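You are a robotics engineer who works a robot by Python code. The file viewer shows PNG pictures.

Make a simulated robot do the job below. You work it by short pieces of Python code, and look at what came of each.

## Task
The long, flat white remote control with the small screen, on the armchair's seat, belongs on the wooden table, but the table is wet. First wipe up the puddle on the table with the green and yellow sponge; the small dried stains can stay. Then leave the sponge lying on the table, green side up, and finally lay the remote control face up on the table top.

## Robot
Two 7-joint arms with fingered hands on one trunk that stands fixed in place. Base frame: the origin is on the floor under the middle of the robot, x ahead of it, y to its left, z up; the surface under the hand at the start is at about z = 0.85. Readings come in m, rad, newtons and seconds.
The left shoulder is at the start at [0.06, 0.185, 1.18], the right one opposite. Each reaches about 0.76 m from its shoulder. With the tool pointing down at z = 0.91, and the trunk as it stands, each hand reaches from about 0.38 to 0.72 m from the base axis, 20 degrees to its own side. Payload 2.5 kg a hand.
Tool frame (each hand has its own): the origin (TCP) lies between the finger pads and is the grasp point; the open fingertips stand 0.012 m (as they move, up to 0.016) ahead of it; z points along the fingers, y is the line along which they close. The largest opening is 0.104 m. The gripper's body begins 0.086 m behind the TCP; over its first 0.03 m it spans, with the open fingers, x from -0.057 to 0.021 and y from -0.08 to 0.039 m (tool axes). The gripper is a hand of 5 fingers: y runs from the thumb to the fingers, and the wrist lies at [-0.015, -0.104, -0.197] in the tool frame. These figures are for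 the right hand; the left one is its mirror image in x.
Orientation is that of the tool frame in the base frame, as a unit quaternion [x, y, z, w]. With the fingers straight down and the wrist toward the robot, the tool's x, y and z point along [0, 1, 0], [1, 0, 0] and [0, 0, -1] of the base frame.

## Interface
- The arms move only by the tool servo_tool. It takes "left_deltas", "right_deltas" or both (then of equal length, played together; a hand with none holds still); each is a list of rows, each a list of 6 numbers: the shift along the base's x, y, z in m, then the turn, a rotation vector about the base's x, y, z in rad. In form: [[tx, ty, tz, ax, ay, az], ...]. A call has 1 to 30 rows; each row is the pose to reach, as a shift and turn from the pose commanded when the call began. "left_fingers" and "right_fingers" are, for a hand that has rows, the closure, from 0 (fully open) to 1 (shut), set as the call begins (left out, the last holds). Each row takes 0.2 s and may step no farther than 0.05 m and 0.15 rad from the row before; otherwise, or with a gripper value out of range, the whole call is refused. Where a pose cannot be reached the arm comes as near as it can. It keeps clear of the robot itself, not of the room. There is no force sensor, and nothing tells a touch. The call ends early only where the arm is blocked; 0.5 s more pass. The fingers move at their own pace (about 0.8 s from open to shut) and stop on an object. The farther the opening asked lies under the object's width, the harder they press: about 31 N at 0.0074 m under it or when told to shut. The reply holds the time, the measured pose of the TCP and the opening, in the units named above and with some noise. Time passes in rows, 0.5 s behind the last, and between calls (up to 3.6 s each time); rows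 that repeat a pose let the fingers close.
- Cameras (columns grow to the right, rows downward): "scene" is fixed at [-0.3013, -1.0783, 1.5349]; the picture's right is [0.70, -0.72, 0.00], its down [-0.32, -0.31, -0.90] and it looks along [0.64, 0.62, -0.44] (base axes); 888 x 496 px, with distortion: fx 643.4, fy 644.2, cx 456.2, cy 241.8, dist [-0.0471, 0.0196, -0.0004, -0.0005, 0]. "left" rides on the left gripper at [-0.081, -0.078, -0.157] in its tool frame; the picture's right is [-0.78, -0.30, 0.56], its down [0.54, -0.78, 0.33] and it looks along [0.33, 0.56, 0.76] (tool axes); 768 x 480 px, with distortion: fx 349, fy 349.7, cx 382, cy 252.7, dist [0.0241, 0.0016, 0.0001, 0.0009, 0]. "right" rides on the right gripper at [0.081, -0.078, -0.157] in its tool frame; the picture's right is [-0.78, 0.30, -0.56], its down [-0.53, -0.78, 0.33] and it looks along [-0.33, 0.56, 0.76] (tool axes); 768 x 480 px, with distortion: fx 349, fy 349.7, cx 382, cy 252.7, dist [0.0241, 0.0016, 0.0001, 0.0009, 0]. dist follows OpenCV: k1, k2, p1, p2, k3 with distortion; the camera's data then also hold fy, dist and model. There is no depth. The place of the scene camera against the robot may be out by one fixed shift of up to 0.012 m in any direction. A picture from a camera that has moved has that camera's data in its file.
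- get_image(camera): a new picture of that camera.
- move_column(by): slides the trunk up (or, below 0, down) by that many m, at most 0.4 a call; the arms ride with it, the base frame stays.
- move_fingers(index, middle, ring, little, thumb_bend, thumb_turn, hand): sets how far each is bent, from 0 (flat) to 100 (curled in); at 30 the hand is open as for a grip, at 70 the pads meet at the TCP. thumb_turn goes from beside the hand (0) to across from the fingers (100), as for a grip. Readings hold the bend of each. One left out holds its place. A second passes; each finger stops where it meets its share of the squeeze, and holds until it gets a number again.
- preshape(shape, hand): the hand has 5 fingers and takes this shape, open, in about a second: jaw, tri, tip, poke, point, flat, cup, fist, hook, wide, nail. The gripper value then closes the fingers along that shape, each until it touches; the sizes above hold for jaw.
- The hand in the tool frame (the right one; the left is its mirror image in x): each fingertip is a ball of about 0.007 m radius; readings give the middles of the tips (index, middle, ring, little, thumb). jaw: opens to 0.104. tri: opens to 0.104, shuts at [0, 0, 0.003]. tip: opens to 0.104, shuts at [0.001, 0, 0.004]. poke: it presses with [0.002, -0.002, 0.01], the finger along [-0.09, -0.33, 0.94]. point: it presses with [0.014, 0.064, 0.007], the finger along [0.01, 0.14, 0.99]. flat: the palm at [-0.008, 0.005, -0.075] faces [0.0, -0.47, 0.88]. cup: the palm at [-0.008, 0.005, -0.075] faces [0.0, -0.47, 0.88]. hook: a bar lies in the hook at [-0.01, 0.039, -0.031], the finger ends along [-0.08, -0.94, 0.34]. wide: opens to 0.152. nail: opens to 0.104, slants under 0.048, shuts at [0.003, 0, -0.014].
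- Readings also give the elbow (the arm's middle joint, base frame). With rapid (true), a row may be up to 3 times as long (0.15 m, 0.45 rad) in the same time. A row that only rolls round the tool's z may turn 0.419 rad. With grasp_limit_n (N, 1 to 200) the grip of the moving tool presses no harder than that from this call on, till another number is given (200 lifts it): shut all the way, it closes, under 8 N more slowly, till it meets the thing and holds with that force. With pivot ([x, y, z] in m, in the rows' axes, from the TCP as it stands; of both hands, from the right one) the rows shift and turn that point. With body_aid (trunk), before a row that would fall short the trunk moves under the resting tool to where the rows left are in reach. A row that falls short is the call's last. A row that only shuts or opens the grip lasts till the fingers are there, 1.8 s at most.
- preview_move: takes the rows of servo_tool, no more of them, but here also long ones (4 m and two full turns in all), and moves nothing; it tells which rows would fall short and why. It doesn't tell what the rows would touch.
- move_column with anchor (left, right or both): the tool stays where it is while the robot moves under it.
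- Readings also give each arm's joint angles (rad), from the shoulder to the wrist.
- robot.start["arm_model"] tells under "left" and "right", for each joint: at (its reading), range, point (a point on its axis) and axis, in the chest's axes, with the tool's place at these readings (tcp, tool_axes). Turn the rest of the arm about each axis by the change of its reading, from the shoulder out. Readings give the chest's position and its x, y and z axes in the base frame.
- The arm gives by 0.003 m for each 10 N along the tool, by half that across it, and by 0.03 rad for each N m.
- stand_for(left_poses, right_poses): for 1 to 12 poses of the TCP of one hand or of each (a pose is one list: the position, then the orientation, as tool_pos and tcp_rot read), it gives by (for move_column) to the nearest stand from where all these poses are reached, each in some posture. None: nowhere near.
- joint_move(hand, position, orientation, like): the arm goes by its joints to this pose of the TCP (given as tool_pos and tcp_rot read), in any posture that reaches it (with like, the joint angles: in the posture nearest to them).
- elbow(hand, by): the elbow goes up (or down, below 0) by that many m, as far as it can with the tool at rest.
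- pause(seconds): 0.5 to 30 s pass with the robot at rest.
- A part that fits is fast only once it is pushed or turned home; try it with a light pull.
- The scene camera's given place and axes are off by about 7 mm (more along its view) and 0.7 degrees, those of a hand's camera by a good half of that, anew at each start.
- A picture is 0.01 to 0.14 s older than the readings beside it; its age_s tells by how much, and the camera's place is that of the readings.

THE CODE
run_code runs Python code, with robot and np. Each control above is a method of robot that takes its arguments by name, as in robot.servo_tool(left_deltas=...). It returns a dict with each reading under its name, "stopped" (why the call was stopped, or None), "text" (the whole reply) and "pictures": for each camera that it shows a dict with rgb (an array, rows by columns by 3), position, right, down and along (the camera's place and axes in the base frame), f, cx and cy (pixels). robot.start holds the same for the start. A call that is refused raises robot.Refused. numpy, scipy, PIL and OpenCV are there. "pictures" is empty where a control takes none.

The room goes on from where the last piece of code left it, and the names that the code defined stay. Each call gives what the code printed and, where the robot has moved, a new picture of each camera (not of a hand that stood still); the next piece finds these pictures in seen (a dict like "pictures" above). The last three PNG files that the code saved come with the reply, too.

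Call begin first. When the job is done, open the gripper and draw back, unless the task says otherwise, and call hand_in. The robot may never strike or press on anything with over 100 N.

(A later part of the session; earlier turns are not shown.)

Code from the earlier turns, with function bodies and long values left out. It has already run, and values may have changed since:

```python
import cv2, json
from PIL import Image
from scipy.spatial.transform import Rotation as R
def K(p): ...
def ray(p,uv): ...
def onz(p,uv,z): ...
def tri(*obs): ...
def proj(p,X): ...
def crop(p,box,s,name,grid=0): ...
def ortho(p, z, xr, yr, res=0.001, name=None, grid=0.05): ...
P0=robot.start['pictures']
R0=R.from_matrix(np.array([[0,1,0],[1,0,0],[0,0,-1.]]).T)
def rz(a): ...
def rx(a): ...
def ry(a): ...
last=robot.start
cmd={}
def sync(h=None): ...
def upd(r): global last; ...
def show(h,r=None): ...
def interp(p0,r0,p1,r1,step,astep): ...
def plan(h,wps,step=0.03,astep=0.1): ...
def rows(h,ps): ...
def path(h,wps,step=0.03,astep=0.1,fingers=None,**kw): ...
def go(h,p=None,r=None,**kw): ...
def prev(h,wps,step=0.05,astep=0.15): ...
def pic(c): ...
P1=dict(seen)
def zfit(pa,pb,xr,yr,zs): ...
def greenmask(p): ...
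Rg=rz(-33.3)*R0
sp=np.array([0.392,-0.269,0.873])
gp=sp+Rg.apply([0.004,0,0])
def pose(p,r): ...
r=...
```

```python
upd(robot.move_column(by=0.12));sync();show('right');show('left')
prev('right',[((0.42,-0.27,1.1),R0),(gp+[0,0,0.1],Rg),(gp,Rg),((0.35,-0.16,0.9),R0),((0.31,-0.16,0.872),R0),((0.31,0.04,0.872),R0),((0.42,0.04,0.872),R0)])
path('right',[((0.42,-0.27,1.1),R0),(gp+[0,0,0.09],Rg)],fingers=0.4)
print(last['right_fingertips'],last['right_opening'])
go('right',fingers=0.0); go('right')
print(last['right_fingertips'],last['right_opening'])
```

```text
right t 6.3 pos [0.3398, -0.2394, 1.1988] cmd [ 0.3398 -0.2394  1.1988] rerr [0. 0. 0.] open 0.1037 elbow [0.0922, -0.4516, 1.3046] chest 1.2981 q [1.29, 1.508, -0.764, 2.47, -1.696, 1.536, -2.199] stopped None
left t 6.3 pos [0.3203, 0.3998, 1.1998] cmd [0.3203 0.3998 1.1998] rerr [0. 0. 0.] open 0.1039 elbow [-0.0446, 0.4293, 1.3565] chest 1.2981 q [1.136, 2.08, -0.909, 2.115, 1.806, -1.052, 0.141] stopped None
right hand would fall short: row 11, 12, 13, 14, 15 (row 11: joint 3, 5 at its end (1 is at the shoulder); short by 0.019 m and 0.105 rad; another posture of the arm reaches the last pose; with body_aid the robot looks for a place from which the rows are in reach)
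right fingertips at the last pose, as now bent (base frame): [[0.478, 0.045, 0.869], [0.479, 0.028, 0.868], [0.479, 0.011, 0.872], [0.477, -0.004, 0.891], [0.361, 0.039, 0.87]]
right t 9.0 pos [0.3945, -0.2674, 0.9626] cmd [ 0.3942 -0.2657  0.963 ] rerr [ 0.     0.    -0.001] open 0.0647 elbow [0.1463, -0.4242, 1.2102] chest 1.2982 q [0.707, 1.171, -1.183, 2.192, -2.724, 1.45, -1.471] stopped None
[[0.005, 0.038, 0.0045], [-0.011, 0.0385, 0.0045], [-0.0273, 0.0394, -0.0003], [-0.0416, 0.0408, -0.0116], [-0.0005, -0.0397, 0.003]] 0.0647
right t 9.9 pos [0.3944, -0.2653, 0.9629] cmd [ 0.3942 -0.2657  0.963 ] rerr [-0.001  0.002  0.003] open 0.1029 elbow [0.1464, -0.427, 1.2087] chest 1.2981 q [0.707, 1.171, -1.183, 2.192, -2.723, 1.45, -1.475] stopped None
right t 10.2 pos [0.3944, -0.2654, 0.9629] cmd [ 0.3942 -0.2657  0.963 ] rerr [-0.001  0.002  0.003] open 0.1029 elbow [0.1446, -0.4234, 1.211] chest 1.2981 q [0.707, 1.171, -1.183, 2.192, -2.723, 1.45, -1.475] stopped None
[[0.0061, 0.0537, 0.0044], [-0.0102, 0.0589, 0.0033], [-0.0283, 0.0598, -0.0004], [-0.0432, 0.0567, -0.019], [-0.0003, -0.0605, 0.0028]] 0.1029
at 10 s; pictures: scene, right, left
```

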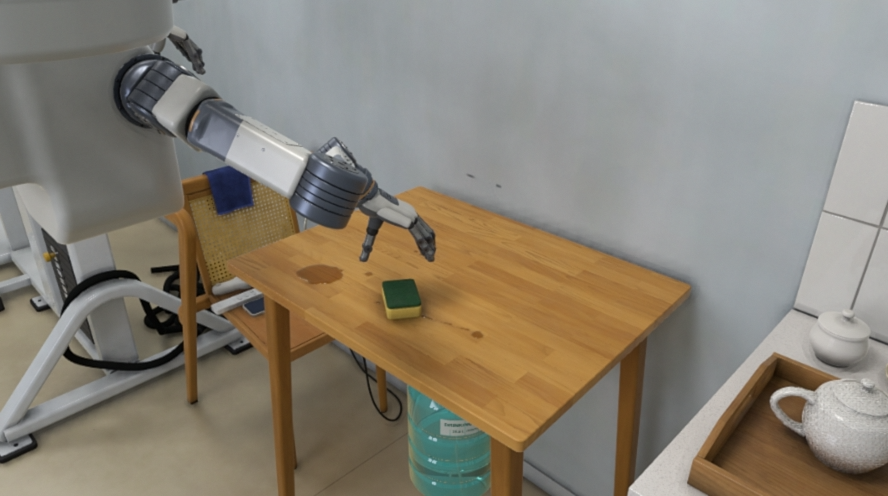

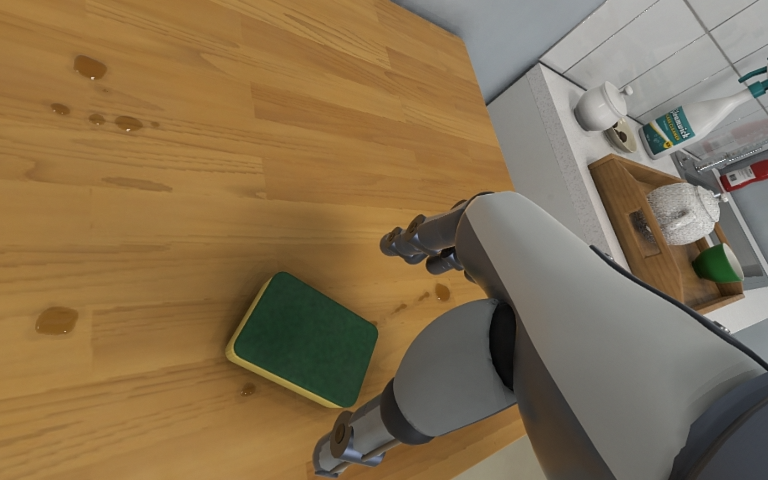

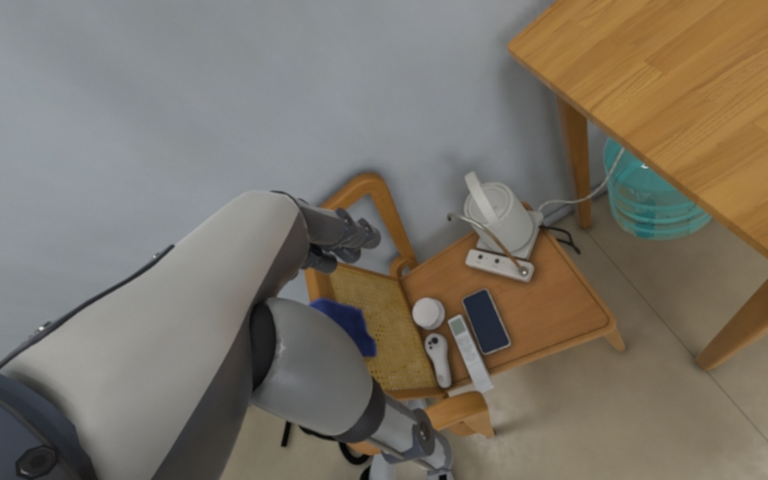

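```python
P2=dict(seen)
from scipy.optimize import least_squares
AM=robot.start['arm_model']
def fk(h,q,cz):
    m=AM[h];Rm=np.eye(3);t=np.zeros(3);pts=[]
    for i in range(7):
        a=np.array(m['axis'][i]);a=a/np.linalg.norm(a);p=np.array(m['point'][i])
        pts.append(Rm@p+t)
        Ri=R.from_rotvec(a*(q[i]-m['at'][i])).as_matrix()
        t=t+Rm@(p-Ri@p);Rm=Rm@Ri
    c=np.array([0,0,cz])
    return Rm@np.array(m['tcp'])+t+c,R.from_matrix(Rm@np.array(m['tool_axes']).T),np.array(pts)+c
def ik(h,p,r,cz,q0,w=0.01,margin=0.05):
    rg=np.array(AM[h]['range']);lo=rg[:,0]+margin;hi=rg[:,1]-margin
    q0=np.clip(q0,lo+1e-3,hi-1e-3)
    def f(q):
        a,b,_=fk(h,q,cz)
        return np.r_[(a-p)*5,(b*r.inv()).as_rotvec(),w*(q-q0)]
    s=least_squares(f,q0,bounds=(lo,hi));e=f(s.x)
    return s.x,np.linalg.norm(e[:3])/5,np.linalg.norm(e[3:6])
q=last['right_joint angles'];print(fk('right',q,1.2981)[0],last['right_tool_pos'])
for q0 in [q,[0.707,1.171,-1.183,2.192,0.42,-1.45,1.67]]:
    for p,r in [(gp,Rg),((0.35,-0.16,0.9),R0),((0.31,-0.16,0.872),R0),((0.31,0.04,0.872),R0),((0.42,0.04,0.872),R0),((0.31,-0.16,0.872),rz(30)*R0),((0.31,0.04,0.872),rz(30)*R0),((0.6,-0.14,0.872),R0)]:
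        s,e1,e2=ik('right',np.array(p),r,1.298,np.array(q0));print(np.round(p,2),s.round(2),round(e1,4),round(e2,3),fk('right',s,1.298)[2][3].round(2))
    print()
prev('right',[(gp,Rg),(gp+[0,0,0.04],Rg),((0.36,-0.16,0.9),rz(20)*R0),((0.32,-0.16,0.872),rz(20)*R0),((0.32,0.04,0.872),rz(20)*R0),((0.42,0.04,0.872),rz(20)*R0)])
for z in [0.875,0.88,0.885]:
  for p in [P1['right'],P2['right']]:
    a=ortho(p,z,(0.28,0.5),(-0.38,-0.14),res=0.0005,grid=0).astype(int)
    m=((a[...,1]>a[...,0]+12)&(a[...,1]>a[...,2]+4)).astype('u1')
    ys,xs=np.nonzero(m);X=0.5-ys*0.0005;Y=-0.14-xs*0.0005
    print(z,cv2.minAreaRect(np.stack([X,Y],1).astype('f4')*1000))
zfit(P2['right'],P1['right'],(0.47,0.65),(-0.3,-0.1),[0.845,0.85,0.855])
```

```text
[ 0.39407627 -0.26650575  0.96302212] [0.3944, -0.2654, 0.9629]
[ 0.39 -0.27  0.87] [ 1.3   0.97 -2.19  1.94 -2.81  1.17 -0.97] 0.0002 0.003 [ 0.22 -0.4   1.24]
[ 0.35 -0.16  0.9 ] [ 1.46  0.84 -2.3   2.18 -2.81  1.11 -1.25] 0.0075 0.092 [ 0.25 -0.38  1.26]
[ 0.31 -0.16  0.87] [ 1.5   0.6  -2.52  2.19 -2.81  1.2  -0.96] 0.0137 0.162 [ 0.29 -0.33  1.27]
[0.31 0.04 0.87] [ 1.1   0.12 -2.1   1.89 -2.81  1.56 -1.02] 0.0 0.0 [ 0.3  -0.2   1.17]
[0.42 0.04 0.87] [ 1.01  0.2  -1.78  1.58 -2.81  1.31 -1.44] 0.0 0.0 [ 0.29 -0.22  1.15]
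[ 0.31 -0.16  0.87] [-0.09  1.03 -0.71  2.16 -2.81  0.74 -2.6 ] 0.0001 0.001 [ 0.06 -0.41  1.15]
[0.31 0.04 0.87] [ 1.53 -0.07 -2.52  1.96 -2.81  1.04 -0.91] 0.0029 0.038 [ 0.33 -0.16  1.27]
[ 0.6  -0.14  0.87] [ 0.97  0.38 -1.31  0.92 -2.51  0.75 -2.33] 0.0001 0.0 [ 0.28 -0.27  1.16]

[ 0.39 -0.27  0.87] [ 0.57  1.04 -1.28  1.94  0.21 -1.27  1.76] 0.0 0.0 [ 0.15 -0.41  1.17]
[ 0.35 -0.16  0.9 ] [ 0.6   1.03 -1.4   2.21  0.1  -1.19  1.44] 0.0 0.0 [ 0.15 -0.41  1.17]
[ 0.31 -0.16  0.87] [ 0.48  1.04 -1.47  2.22 -0.09 -1.18  1.55] 0.0 0.0 [ 0.13 -0.41  1.16]
[0.31 0.04 0.87] [ 0.62  0.26 -1.62  1.89 -0.04 -1.63  1.62] 0.0 0.0 [ 0.21 -0.24  1.08]
[0.42 0.04 0.87] [ 0.78  0.22 -1.5   1.58  0.15 -1.37  1.47] 0.0 0.0 [ 0.25 -0.22  1.11]
[ 0.31 -0.16  0.87] [ 0.58  1.19 -1.52  2.16  0.1  -0.67  1.06] 0.0 0.0 [ 0.13 -0.43  1.2 ]
[0.31 0.04 0.87] [ 0.7   0.45 -1.64  1.98  0.07 -1.22  1.2 ] 0.0 0.0 [ 0.22 -0.28  1.1 ]
[ 0.6  -0.14  0.87] [ 0.97  0.38 -1.31  0.92  0.63 -0.75  0.81] 0.0001 0.0 [ 0.28 -0.27  1.16]

right hand would fall short: row 6, 7, 8, 9, 10, 11, 12, 13, 14, 15 (row 6: joint 5 at its end (1 is at the shoulder); short by 0.016 m and 0.14 rad; another posture of the arm reaches the last pose; with body_aid the robot looks for a place from which the rows are in reach)
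right fingertips at the last pose, as now bent (base frame): [[0.469, 0.063, 0.868], [0.479, 0.049, 0.868], [0.486, 0.033, 0.872], [0.487, 0.018, 0.891], [0.364, 0.018, 0.87]]
0.875 ((393.9079895019531, -270.7688903808594), (95.45089721679688, 66.06607055664062), 56.611488342285156)
0.875 ((396.44622802734375, -268.0358581542969), (97.34928894042969, 66.62390899658203), 56.50922393798828)
0.88 ((392.0897521972656, -269.13702392578125), (94.159912109375, 65.17256164550781), 56.72510528564453)
0.88 ((395.9631042480469, -265.84429931640625), (95.37670135498047, 65.3023910522461), 56.53462219238281)
0.885 ((390.2932434082031, -267.6565246582031), (92.78544616699219, 64.21649169921875), 56.63365173339844)
0.885 ((395.499267578125, -263.54180908203125), (93.41654968261719, 63.95642852783203), 56.51383590698242)
0.845 0.898 dy,dx mm 4 5
0.85 0.93 dy,dx mm 4 5
0.855 0.909 dy,dx mm 4 5
at 10 s; pictures: scene
```

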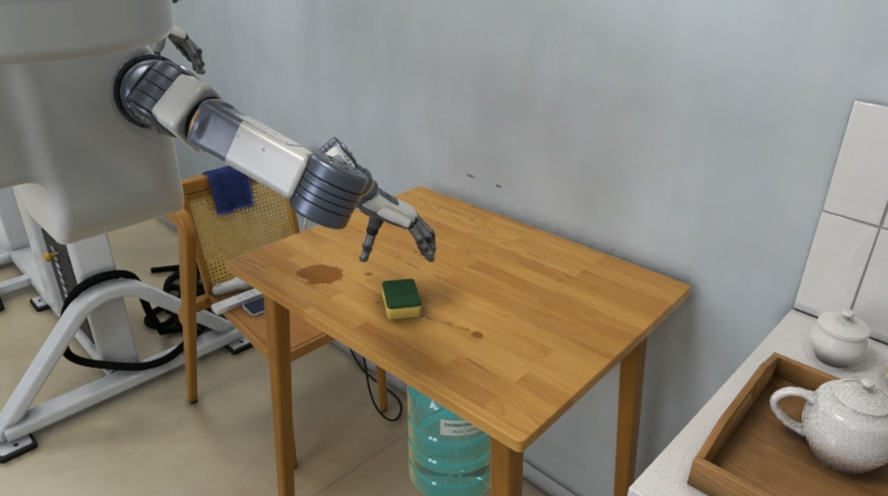

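```python
go('right',(0.42,-0.28,1.12),rz(-10)*R0)
s,e1,e2=ik('right',cmd['right'][0],cmd['right'][1],1.298,np.array([0.9,1.17,-1.1,2.2,0.6,-1.45,1.3]));print(s.round(2),e1,e2)
try:
    upd(robot.joint_move(hand='right',position=[float(v) for v in cmd['right'][0]],orientation=[float(v) for v in cmd['right'][1].as_quat()],like=[float(v) for v in s]))
    show('right')
except robot.Refused as e: print('refused',e)
```

```text
right t 11.8 pos [0.4192, -0.2807, 1.1217] cmd [ 0.42 -0.28  1.12] rerr [-0.004  0.002  0.   ] open 0.1029 elbow [0.1194, -0.4481, 1.2752] chest 1.2981 q [1.038, 1.386, -0.913, 2.224, -2.105, 1.372, -2.15] stopped None
[ 1.05  1.39 -0.92  2.22  1.04 -1.36  0.99] 1.3358667380225685e-05 0.00010894050668013894
right t 16.6 pos [0.4196, -0.2798, 1.1195] cmd [ 0.42 -0.28  1.12] rerr [ 0.005 -0.003 -0.001] open 0.1029 elbow [0.1194, -0.448, 1.2773] chest 1.3037 q [0.998, 1.393, -0.892, 2.224, 1.028, -1.347, 0.995] stopped None
at 17 s; pictures: scene, right
```

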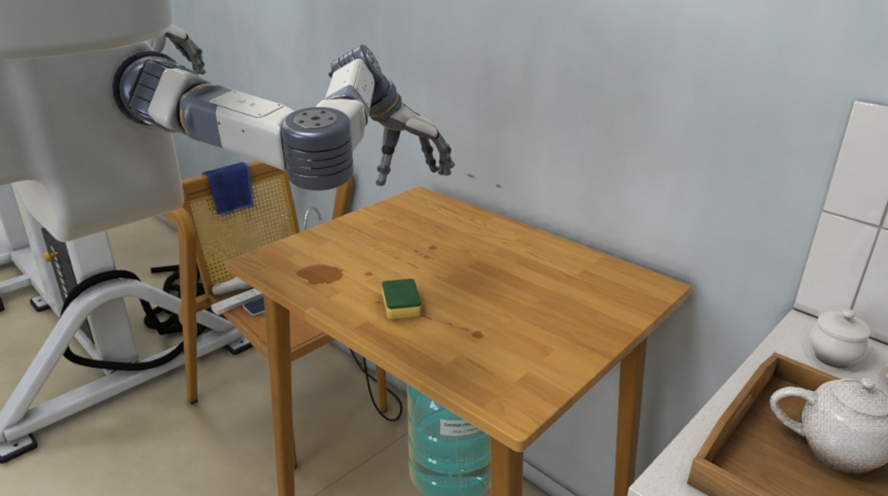

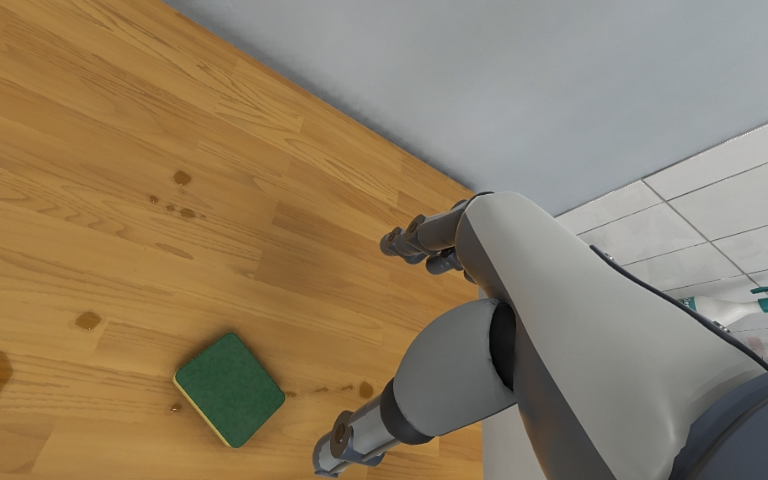

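```python
P3=dict(seen)
sp=np.array([0.396,-0.266,0.873]);gp=sp+Rg.apply([0.005,0,0])
prev('right',[(gp+[0,0,0.1],Rg),(gp,Rg),(gp+[0,0,0.04],Rg),((0.36,-0.16,0.9),rz(10)*R0),((0.32,-0.16,0.872),rz(10)*R0),((0.32,0.04,0.872),rz(10)*R0),((0.42,0.04,0.872),rz(10)*R0)])
path('right',[(gp+[0,0,0.1],Rg),(gp+[0,0,0.025],Rg)],step=0.025)
print(last['right_fingertips'])
```

```text
every row is in reach
right fingertips at the last pose, as now bent (base frame): [[0.472, 0.055, 0.868], [0.48, 0.039, 0.868], [0.483, 0.023, 0.872], [0.483, 0.007, 0.89], [0.361, 0.03, 0.87]]
right t 18.8 pos [0.3988, -0.2616, 0.8972] cmd [ 0.3987 -0.2618  0.898 ] rerr [-0.     0.004 -0.001] open 0.1029 elbow [0.1482, -0.4078, 1.1772] chest 1.3021 q [0.579, 1.044, -1.222, 1.995, 0.251, -1.333, 1.716] stopped None
[[0.0061, 0.0537, 0.0044], [-0.0102, 0.0589, 0.0033], [-0.0277, 0.0587, -0.0004], [-0.0433, 0.0562, -0.0182], [-0.0003, -0.0605, 0.0028]]
at 19 s; pictures: scene, right
```

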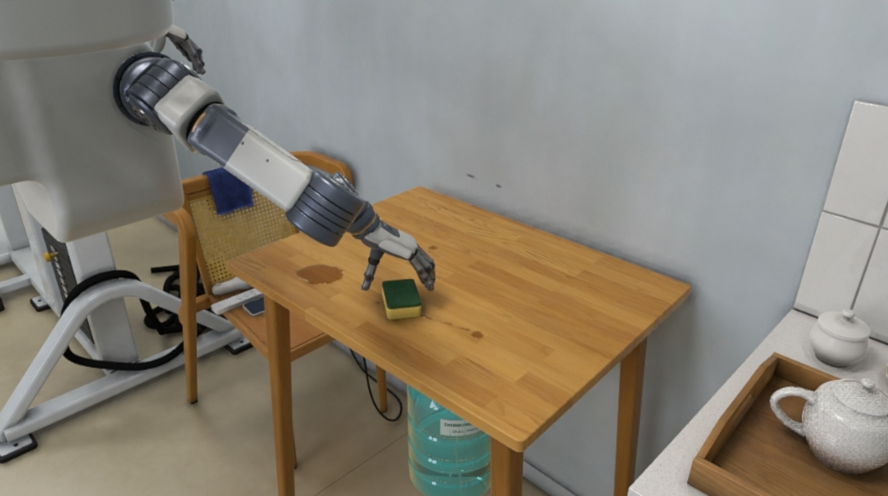

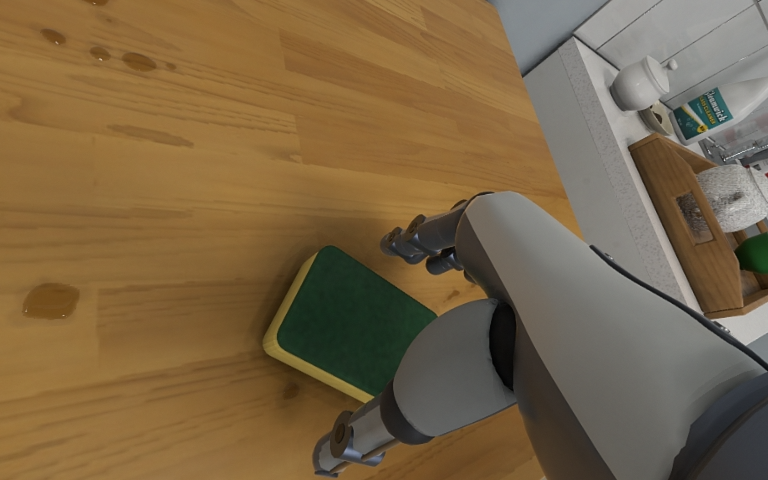

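```python
P4=dict(seen)
go('right',gp+[0,0,0.0005],Rg,step=0.01)
Pa=pic('right')
path('right',[(None,None)]*6,fingers=1.0,grasp_limit_n=14)
print(last['right_fingertips'],last['right_bend'])
Image.fromarray(Pa['rgb']).save('a.png')
```

```text
right t 19.7 pos [0.3986, -0.2633, 0.8744] cmd [ 0.3987 -0.2618  0.8735] rerr [-0.     0.004 -0.004] open 0.1029 elbow [0.1501, -0.4008, 1.1716] chest 1.3021 q [0.546, 1.005, -1.237, 1.918, 0.202, -1.283, 1.735] stopped None
right t 22.8 pos [0.3985, -0.263, 0.8749] cmd [ 0.3987 -0.2618  0.8735] rerr [-0.     0.004 -0.002] open 0.0655 elbow [0.1501, -0.4008, 1.1716] chest 1.3021 q [0.546, 1.005, -1.237, 1.92, 0.202, -1.285, 1.735] stopped None
[[0.0062, 0.0571, 0.0023], [-0.0125, 0.0218, 0.0036], [-0.028, 0.0194, 0.0009], [-0.0431, 0.043, -0.0132], [0.001, -0.0452, 0.0037]] [32.0, 59.0, 61.0, 44.0, 43.0, 99.0]
at 23 s; pictures: scene, right, a.png
```

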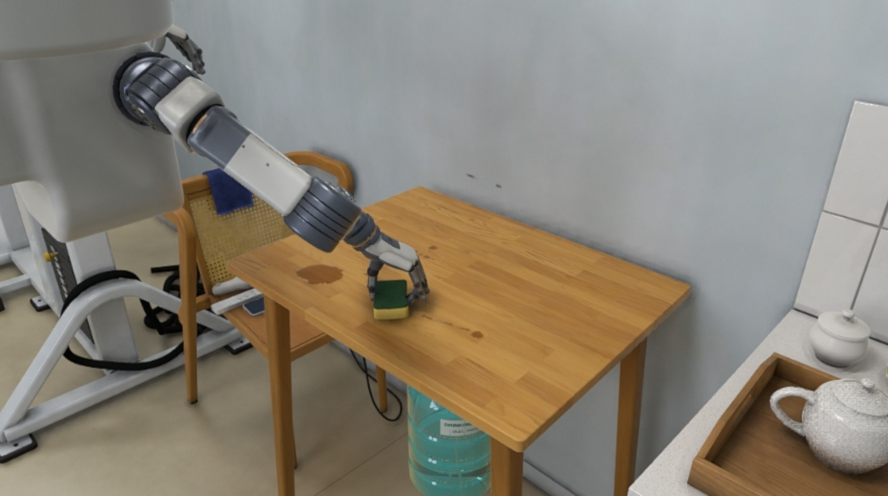

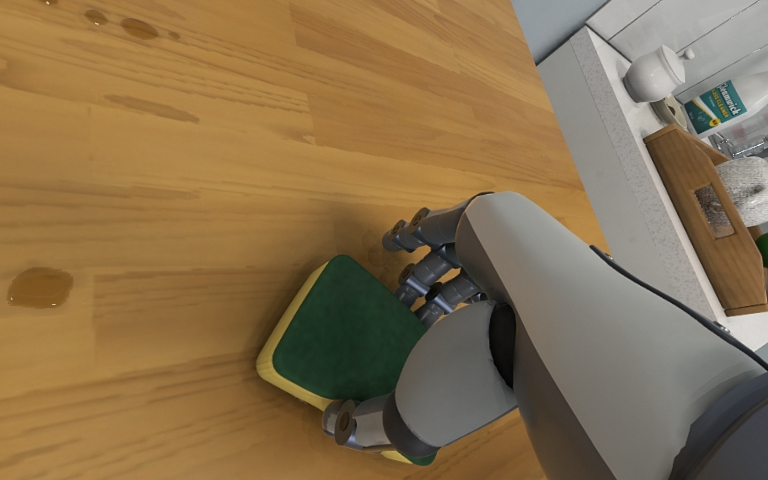

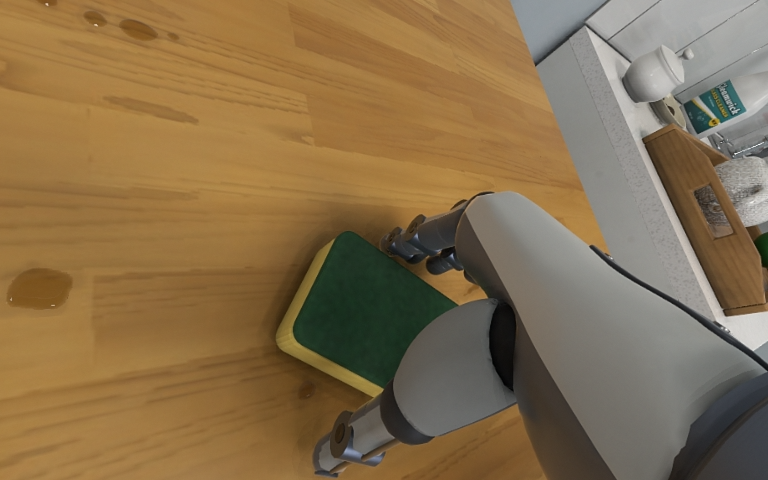

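```python
upd(robot.pause(seconds=1.0));print(last['text'])
crop(pic('right'),(240,190,540,480),4,'a.png')
```

```text
t: 24.3
left_tool_pos: [0.3202, 0.3998, 1.2]
left_tcp_rot: [0.707, 0.707, 0.0, 0.0]
left_opening: 0.1039
left_shape: jaw
left_bend: [30.0, 30.0, 30.0, 30.0, 30.0, 97.0]
left_fingertips: [[-0.0057, 0.0582, 0.0027], [0.0108, 0.0586, 0.0032], [0.0284, 0.0597, -0.0001], [0.0431, 0.0573, -0.0198], [0.0004, -0.0587, 0.0023]]
left_joint angles: [1.134, 2.082, -0.922, 2.119, 1.801, -1.042, 0.141]
left_elbow: [-0.0431, 0.429, 1.3629]
right_tool_pos: [0.3982, -0.2619, 0.8749]
right_tcp_rot: [0.881, 0.474, -0.002, -0.001]
right_opening: 0.0569
right_shape: jaw
right_bend: [34.0, 68.0, 66.0, 44.0, 45.0, 98.0]
right_fingertips: [[0.0064, 0.0535, 0.0044], [-0.012, 0.0093, 0.0047], [-0.0271, 0.0118, 0.0015], [-0.0431, 0.043, -0.0132], [0.0014, -0.0459, 0.0036]]
right_joint angles: [0.546, 1.005, -1.237, 1.92, 0.204, -1.285, 1.735]
right_elbow: [0.1501, -0.4008, 1.1716]
trunk travel left (down, up): [-0.695, 0.245]
chest position: [0.0003, -0.0002, 1.3021]
chest axes: [[1.0, 0.0, 0.0001], [0.0, 1.0, -0.0001], [-0.0001, 0.0001, 1.0]]
at 24 s; pictures: scene, right, a.png
```

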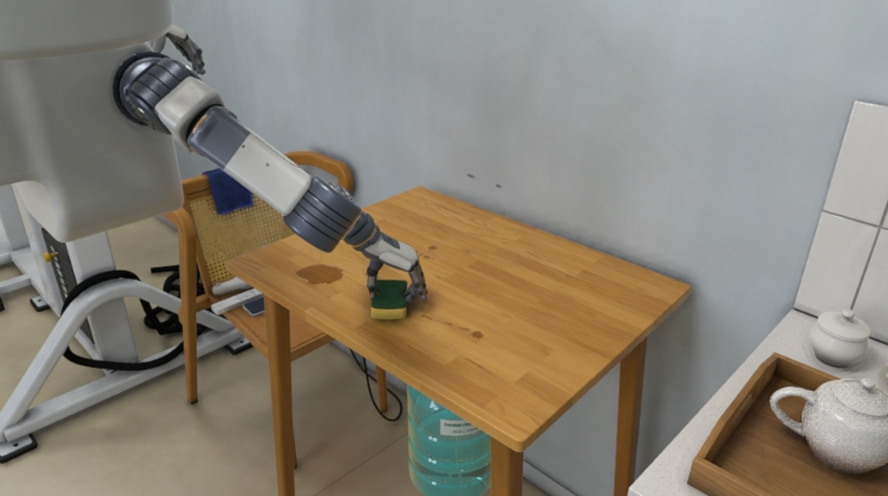

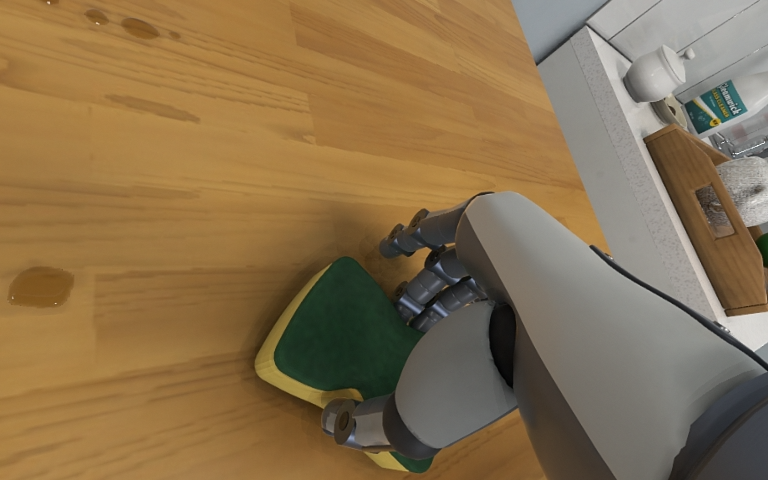

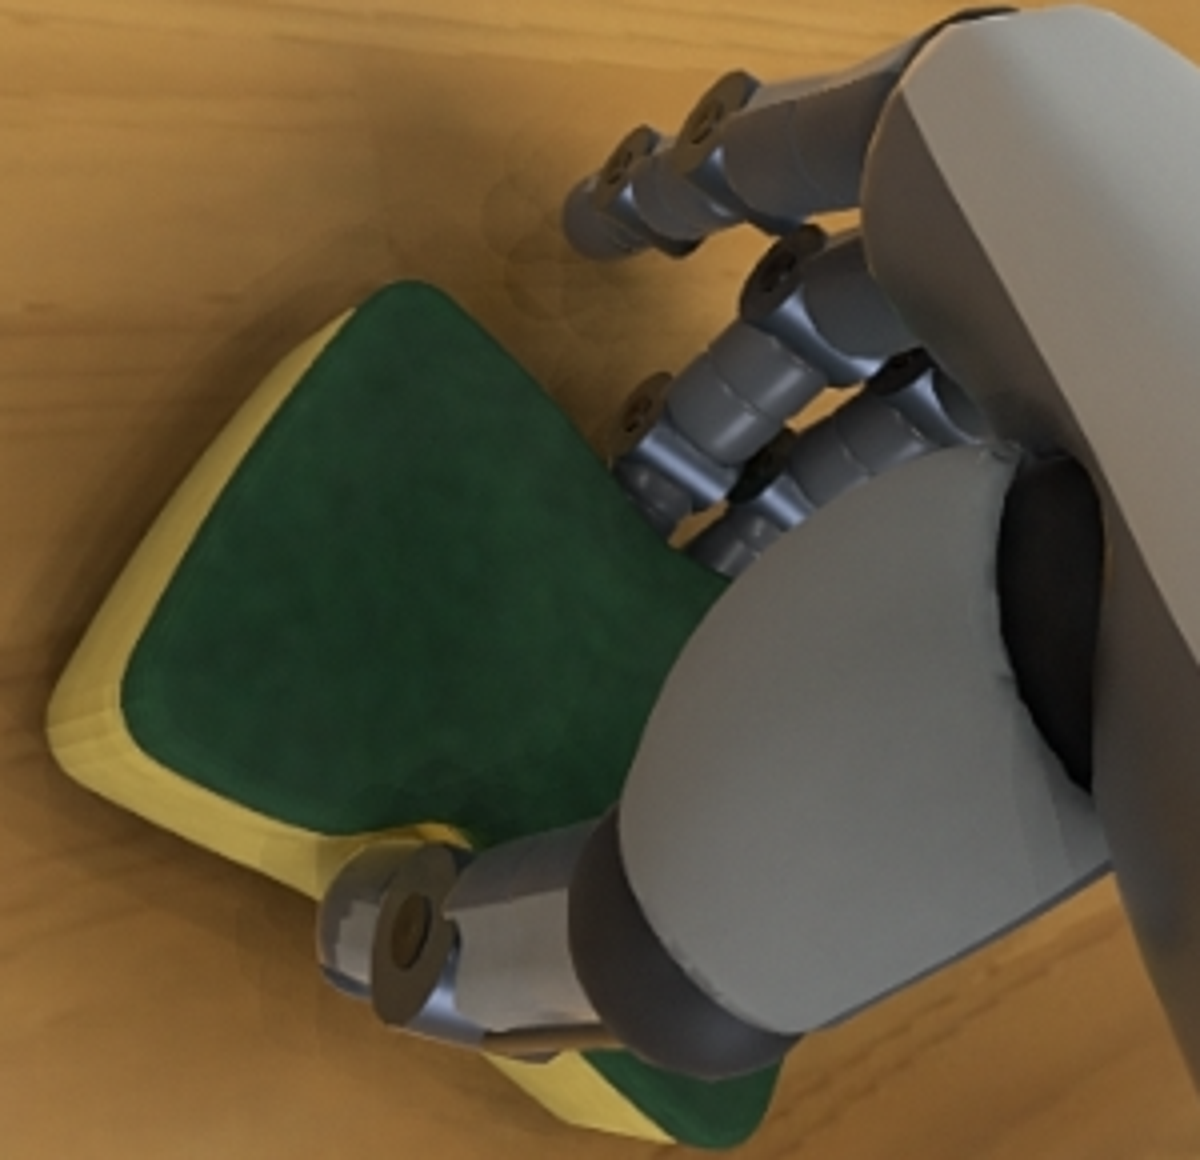

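```python
path('right',[(None,None)]*5,fingers=0.0)
print(last['right_fingertips'],last['right_bend'])
go('right',gp+[0,0,0.07],Rg,step=0.015)
print(last['right_fingertips'],last['right_bend'])
def sponge(p,z=0.88,xr=(0.25,0.55),yr=(-0.42,-0.1)):
    a=ortho(p,z,xr,yr,res=0.0005,grid=0).astype(int)
    m=((a[...,1]>a[...,0]+12)&(a[...,1]>a[...,2]+4)).astype('u1')
    m=cv2.morphologyEx(m,cv2.MORPH_OPEN,np.ones((5,5)))
    ys,xs=np.nonzero(m);X=xr[1]-ys*0.0005;Y=yr[1]-xs*0.0005
    return cv2.minAreaRect(np.stack([X,Y],1).astype('f4')*1000)
print(sponge(pic('right')))
for f in [0.3,0.5,0.0]:
    path('right',[(None,None)]*4,fingers=f);print(last['right_fingertips'],last['right_bend'])
```

```text
right t 31.0 pos [0.3978, -0.2606, 0.8731] cmd [ 0.3987 -0.2618  0.8735] rerr [-0.     0.004 -0.002] open 0.0971 elbow [0.1487, -0.4044, 1.1697] chest 1.3021 q [0.545, 1.004, -1.237, 1.918, 0.201, -1.285, 1.737] stopped None
[[0.0057, 0.0577, 0.0029], [-0.0107, 0.0589, 0.0041], [-0.0272, 0.06, 0.0005], [-0.0433, 0.058, -0.0193], [0.0004, -0.0595, 0.0008]] [32.0, 30.0, 30.0, 31.0, 14.0, 98.0]
right t 32.4 pos [0.397, -0.2607, 0.9424] cmd [ 0.3987 -0.2618  0.943 ] rerr [-0.     0.004 -0.002] open 0.0971 elbow [0.149, -0.4169, 1.1906] chest 1.3021 q [0.623, 1.103, -1.147, 2.122, 0.351, -1.435, 1.662] stopped None
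[[0.0057, 0.0577, 0.0029], [-0.0107, 0.0589, 0.0041], [-0.0272, 0.06, 0.0005], [-0.0433, 0.058, -0.0193], [0.0004, -0.0595, 0.0008]] [32.0, 30.0, 30.0, 31.0, 14.0, 98.0]
((384.34356689453125, -257.7654724121094), (95.40702819824219, 65.41508483886719), 45.62959671020508)
right t 34.5 pos [0.3971, -0.2608, 0.9424] cmd [ 0.3987 -0.2618  0.943 ] rerr [-0.     0.004 -0.002] open 0.0724 elbow [0.149, -0.4169, 1.1906] chest 1.3021 q [0.623, 1.103, -1.147, 2.122, 0.351, -1.435, 1.662] stopped None
[[0.0058, 0.0428, 0.003], [-0.0108, 0.0439, 0.0036], [-0.0269, 0.0438, 0.0008], [-0.0438, 0.0465, -0.0134], [0.0002, -0.0446, 0.0024]] [43.0, 42.0, 42.0, 42.0, 42.0, 99.0]
right t 36.1 pos [0.3971, -0.2608, 0.9424] cmd [ 0.3987 -0.2618  0.943 ] rerr [-0.     0.004 -0.002] open 0.0516 elbow [0.149, -0.4169, 1.1906] chest 1.3021 q [0.623, 1.103, -1.147, 2.122, 0.351, -1.435, 1.662] stopped None
[[0.0058, 0.0328, 0.0044], [-0.0112, 0.0335, 0.0044], [-0.0268, 0.0342, 0.0011], [-0.043, 0.036, -0.012], [0.0004, -0.0341, 0.0032]] [50.0, 50.0, 50.0, 50.0, 51.0, 100.0]
right t 37.7 pos [0.3971, -0.2608, 0.9424] cmd [ 0.3987 -0.2618  0.943 ] rerr [-0.     0.004 -0.002] open 0.1031 elbow [0.149, -0.4169, 1.1906] chest 1.3021 q [0.623, 1.103, -1.147, 2.122, 0.351, -1.435, 1.662] stopped None
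[[0.0057, 0.0567, 0.0032], [-0.0109, 0.0593, 0.0038], [-0.0278, 0.0594, 0.0001], [-0.0416, 0.0543, -0.018], [0.0005, -0.0602, 0.0022]] [31.0, 30.0, 30.0, 33.0, 30.0, 97.0]
at 38 s; pictures: scene, right
```

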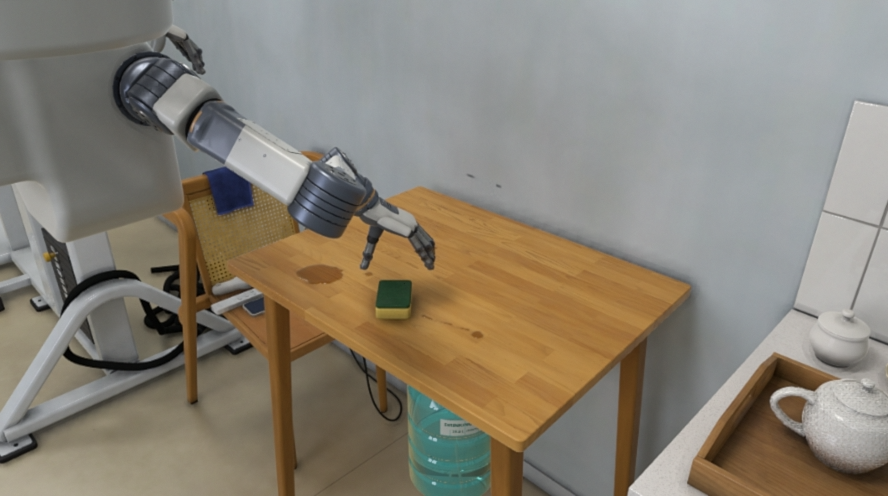

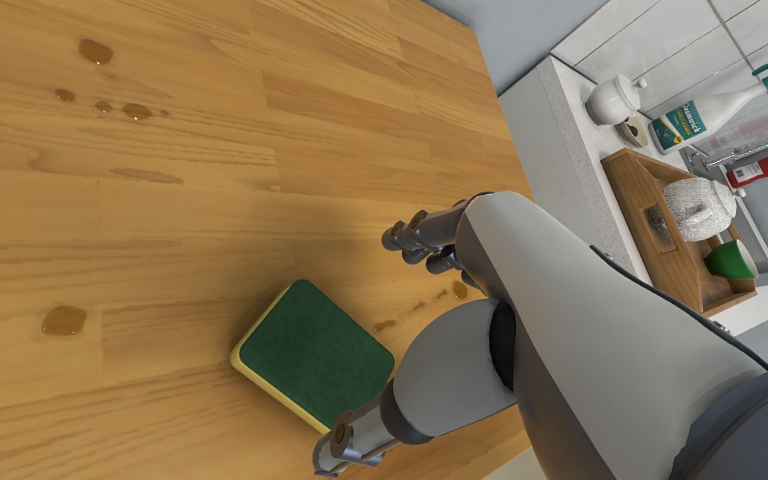

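```python
Rg=rz(-44.4)*R0
sp=np.array([0.3845,-0.2578,0.8725]);gp=sp+Rg.apply([0.005,0,0])
path('right',[(gp+[0,0,0.05],Rg)],fingers=0.12)
go('right',gp,Rg,step=0.012)
for f in [0.3,0.42,0.55]:
    path('right',[(None,None)]*3,fingers=f);print(last['right_fingertips'],last['right_bend'])
upd(robot.pause(seconds=1.0));print(last['right_fingertips'],last['right_bend'],last['right_opening'])
```

```text
right t 38.8 pos [0.3865, -0.2533, 0.923] cmd [ 0.388  -0.2542  0.9225] rerr [ 0.001  0.003 -0.001] open 0.0935 elbow [0.158, -0.4014, 1.1745] chest 1.3008 q [0.604, 0.998, -1.183, 2.079, 0.297, -1.587, 1.854] stopped None
right t 40.3 pos [0.3882, -0.2548, 0.8719] cmd [ 0.388  -0.2542  0.8725] rerr [ 0.     0.    -0.001] open 0.0957 elbow [0.1536, -0.3855, 1.1519] chest 1.3009 q [0.531, 0.929, -1.222, 1.925, 0.195, -1.47, 1.888] stopped None
right t 41.6 pos [0.3879, -0.2549, 0.8719] cmd [ 0.388  -0.2542  0.8725] rerr [-0.001  0.002 -0.001] open 0.0705 elbow [0.1536, -0.3855, 1.1519] chest 1.3008 q [0.531, 0.93, -1.222, 1.925, 0.195, -1.47, 1.888] stopped None
[[0.0067, 0.0434, 0.0043], [-0.011, 0.0436, 0.0037], [-0.0272, 0.0443, -0.0008], [-0.042, 0.0448, -0.0122], [-0.0001, -0.0433, 0.0027]] [42.0, 42.0, 42.0, 43.0, 44.0, 99.0]
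right t 43.1 pos [0.388, -0.255, 0.872] cmd [ 0.388  -0.2542  0.8725] rerr [-0.001  0.002 -0.001] open 0.0516 elbow [0.1536, -0.3855, 1.1519] chest 1.3008 q [0.531, 0.93, -1.222, 1.927, 0.197, -1.47, 1.887] stopped None
[[0.0063, 0.0334, 0.0038], [-0.0113, 0.0329, 0.0046], [-0.0265, 0.0303, 0.0012], [-0.0421, 0.0307, -0.0118], [0.0012, -0.0334, 0.0041]] [49.0, 50.0, 52.0, 54.0, 51.0, 100.0]
right t 44.4 pos [0.3881, -0.2549, 0.8721] cmd [ 0.388  -0.2542  0.8725] rerr [-0.001  0.002 -0.001] open 0.0436 elbow [0.1536, -0.3855, 1.1519] chest 1.3008 q [0.531, 0.93, -1.222, 1.927, 0.197, -1.471, 1.887] stopped None
[[0.0056, 0.0296, 0.0042], [-0.0104, 0.0287, 0.0038], [-0.0284, 0.0263, 0.0016], [-0.0432, 0.0256, -0.0124], [0.0004, -0.0295, 0.0031]] [53.0, 53.0, 56.0, 58.0, 54.0, 100.0]
[[0.0057, 0.0299, 0.0042], [-0.0104, 0.0287, 0.0038], [-0.0284, 0.0263, 0.0016], [-0.0432, 0.0256, -0.0124], [0.0012, -0.0329, 0.0033]] [52.0, 53.0, 56.0, 58.0, 52.0, 100.0] 0.0453
at 45 s; pictures: scene, right
```

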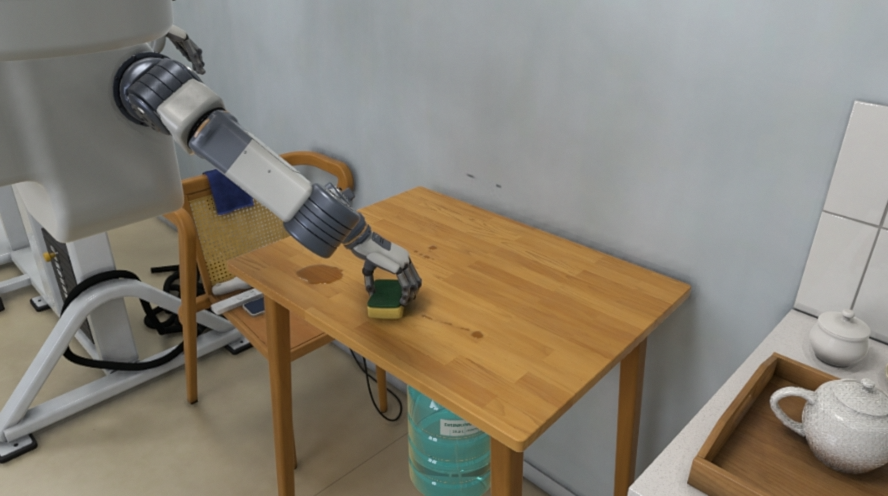

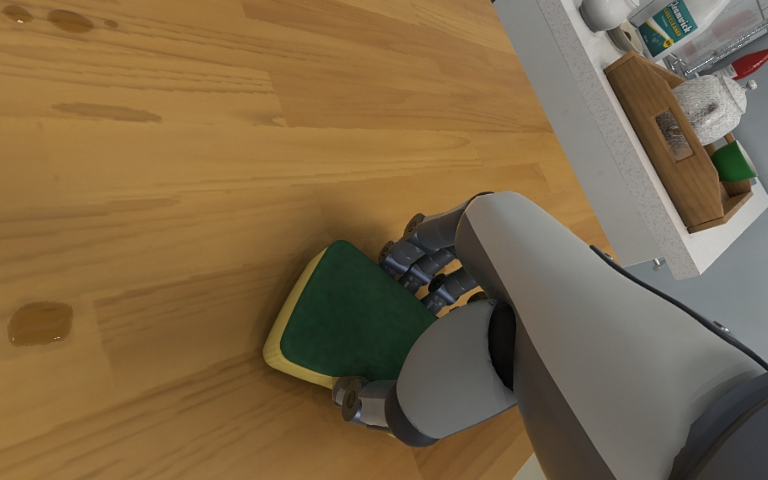

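```python
Pg=dict(seen)
go('right',gp+[0,0,0.035],Rg,step=0.01)
Pa=pic('right');Image.fromarray(Pa['rgb']).save('a.png')
print(last['right_fingertips'],last['right_bend'])
Rw=rz(0)*R0
go('right',(0.35,-0.18,0.905),Rw,step=0.02,astep=0.08)
print(last['right_fingertips'],last['right_bend'])
```

```text
right t 46.7 pos [0.3882, -0.255, 0.9084] cmd [ 0.388  -0.2542  0.9075] rerr [-0.001  0.002 -0.001] open 0.0453 elbow [0.1558, -0.3971, 1.1646] chest 1.3008 q [0.564, 0.976, -1.175, 2.039, 0.262, -1.557, 1.852] stopped None
[[0.0057, 0.0299, 0.0042], [-0.0104, 0.0287, 0.0038], [-0.0284, 0.0263, 0.0016], [-0.0432, 0.0256, -0.0124], [0.0012, -0.0329, 0.0033]] [52.0, 53.0, 56.0, 58.0, 52.0, 100.0]
right t 49.1 pos [0.3496, -0.1804, 0.9048] cmd [ 0.35  -0.18   0.905] rerr [-0.001 -0.001  0.   ] open 0.0453 elbow [0.1356, -0.4135, 1.1871] chest 1.2999 q [0.557, 1.105, -1.349, 2.225, 0.119, -1.124, 1.419] stopped None
[[0.0057, 0.0299, 0.0042], [-0.0104, 0.0287, 0.0038], [-0.0284, 0.0263, 0.0016], [-0.0432, 0.0256, -0.0124], [0.0012, -0.0329, 0.0033]] [52.0, 53.0, 56.0, 58.0, 52.0, 100.0]
at 49 s; pictures: scene, right, a.png
```

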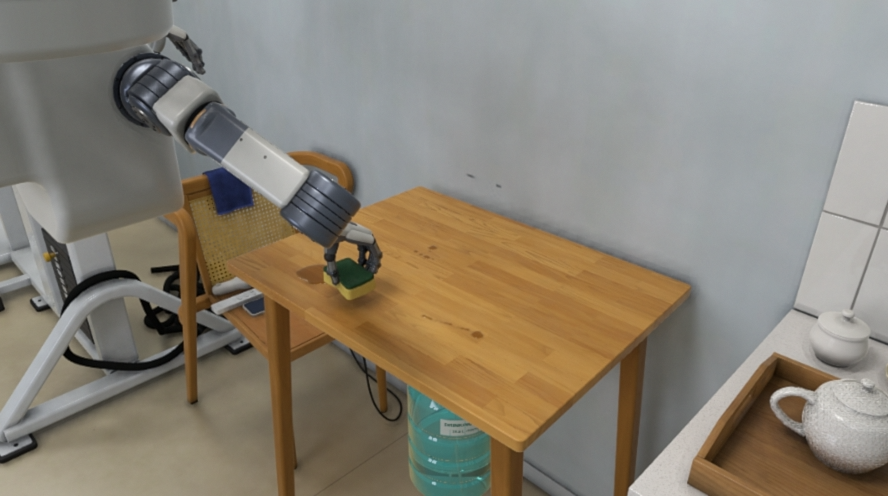

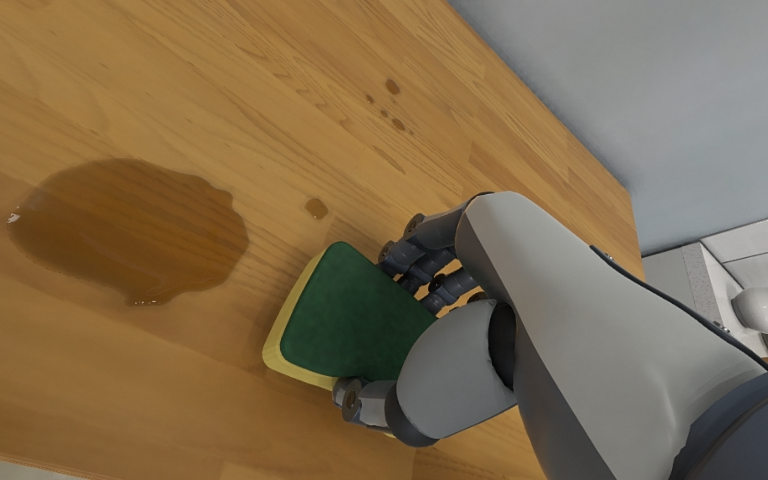

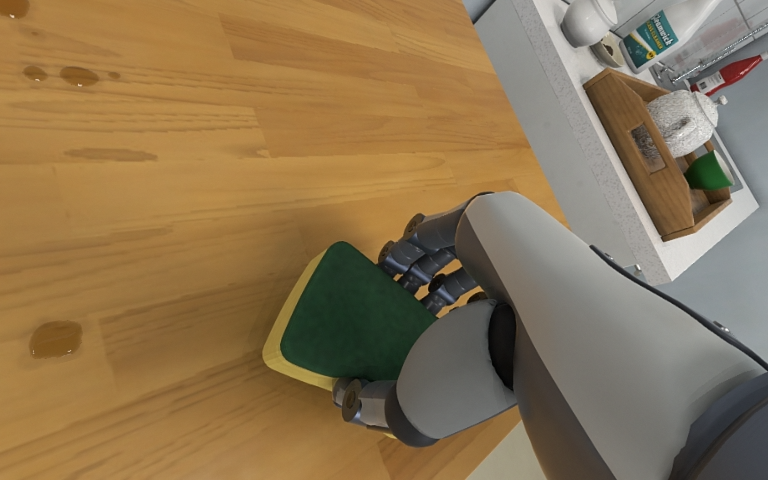

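```python
Pb=dict(seen)
ortho(Pb['right'],0.85,(0.22,0.5),(-0.25,0.1),res=0.0004,name='a.png')
go('right',(0.338,-0.16,0.869),Rw,step=0.008)
Pa=pic('right');Image.fromarray(Pa['rgb']).save('b.png')
go('right',(0.338,-0.09,0.869),Rw,step=0.005)
print(last['right_fingertips'],last['right_bend'])
```

```text
right t 50.7 pos [0.3391, -0.1612, 0.8699] cmd [ 0.338 -0.16   0.869] rerr [ 0.    -0.003 -0.003] open 0.0457 elbow [0.1388, -0.4011, 1.1587] chest 1.2999 q [0.503, 0.995, -1.41, 2.133, -0.012, -1.134, 1.491] stopped None
right t 53.8 pos [0.3377, -0.0898, 0.8703] cmd [ 0.338 -0.09   0.869] rerr [-0.001 -0.001 -0.003] open 0.0456 elbow [0.1675, -0.3535, 1.1176] chest 1.2998 q [0.518, 0.738, -1.433, 2.087, -0.035, -1.344, 1.478] stopped None
[[0.0057, 0.0299, 0.0042], [-0.0104, 0.0287, 0.0038], [-0.0284, 0.0263, 0.0016], [-0.0432, 0.0256, -0.0124], [0.0005, -0.0329, 0.0028]] [52.0, 53.0, 56.0, 58.0, 52.0, 100.0]
at 54 s; pictures: scene, right, a.png, b.png
```

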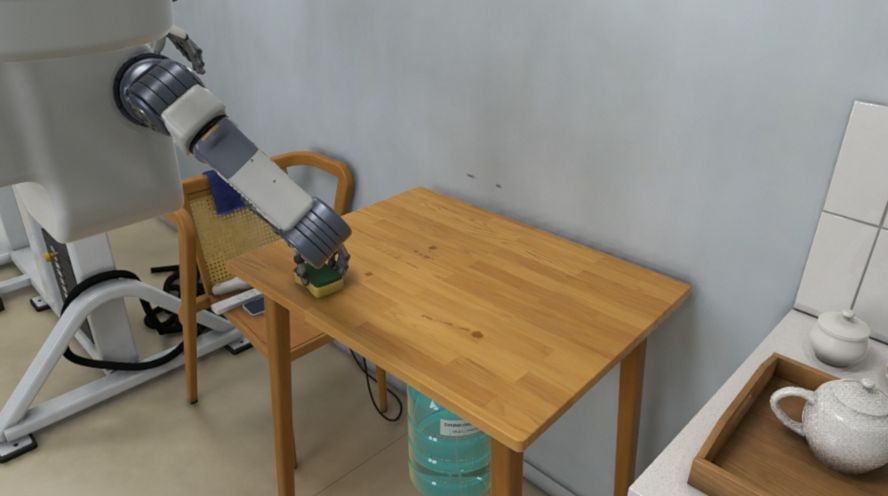

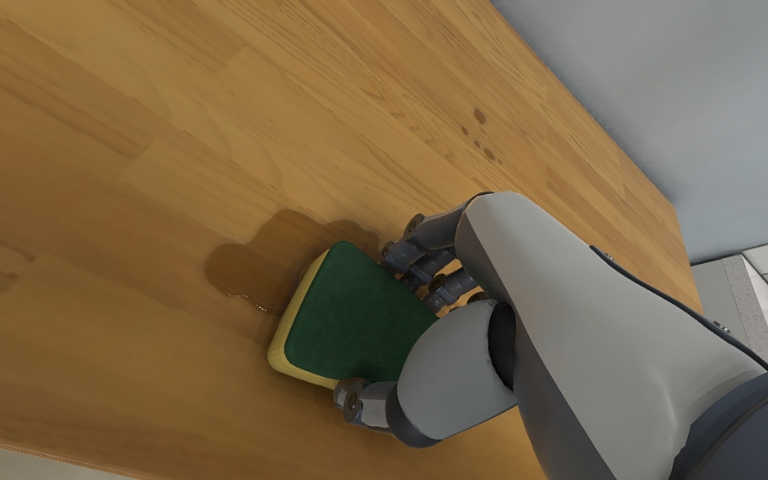

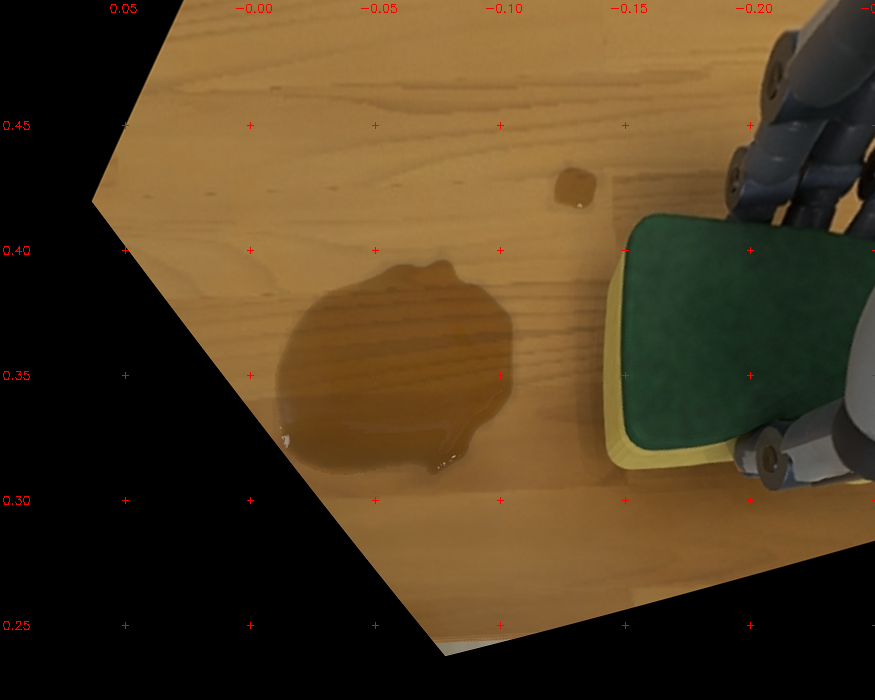

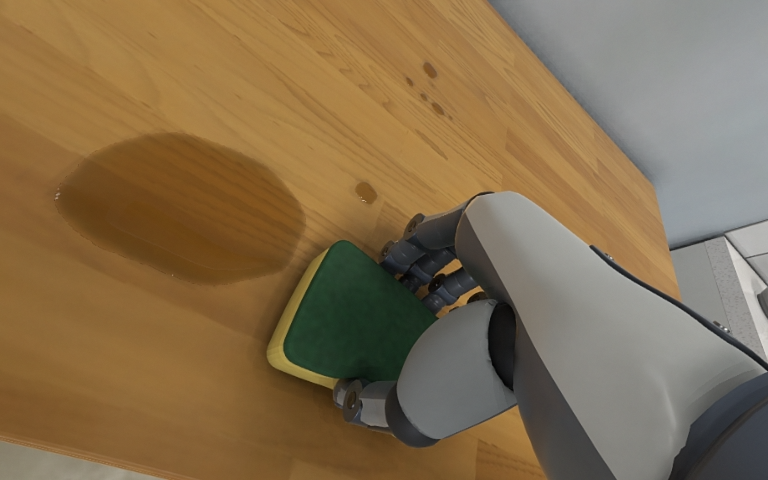

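```python
go('right',(0.338,0.0,0.869),Rw,step=0.004)
Pa=pic('right');Image.fromarray(Pa['rgb']).save('a.png')
path('right',[((0.38,0.0,0.869),Rw),((0.38,-0.13,0.869),Rw)],step=0.005)
go('right',(0.38,-0.13,0.90),Rw,step=0.01)
go('right',(0.37,-0.2,0.95),Rw,step=0.02)
ortho(pic('right'),0.85,(0.22,0.5),(-0.25,0.1),res=0.0004,name='b.png');
```

```text
right t 58.9 pos [0.3373, -0.0004, 0.8699] cmd [0.338 0.    0.869] rerr [-0.004 -0.001 -0.003] open 0.0456 elbow [0.1931, -0.2727, 1.08] chest 1.3 q [0.531, 0.4, -1.452, 1.92, -0.07, -1.515, 1.466] stopped None
right t 66.7 pos [0.3794, -0.1291, 0.8691] cmd [ 0.38  -0.13   0.869] rerr [ 0.001 -0.001 -0.003] open 0.0458 elbow [0.17, -0.3722, 1.1364] chest 1.2999 q [0.559, 0.833, -1.346, 2.002, 0.087, -1.171, 1.388] stopped None
right t 68.0 pos [0.3793, -0.1307, 0.899] cmd [ 0.38 -0.13  0.9 ] rerr [-0.001 -0.001 -0.003] open 0.0457 elbow [0.1737, -0.3786, 1.1495] chest 1.2994 q [0.621, 0.873, -1.344, 2.101, 0.157, -1.244, 1.375] stopped None
right t 69.3 pos [0.3708, -0.1995, 0.9501] cmd [ 0.37 -0.2   0.95] rerr [ 0.001 -0.001 -0.003] open 0.0457 elbow [0.1331, -0.4306, 1.2131] chest 1.2994 q [0.649, 1.204, -1.255, 2.281, 0.333, -1.117, 1.306] stopped None
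at 69 s; pictures: scene, right, a.png, b.png
```

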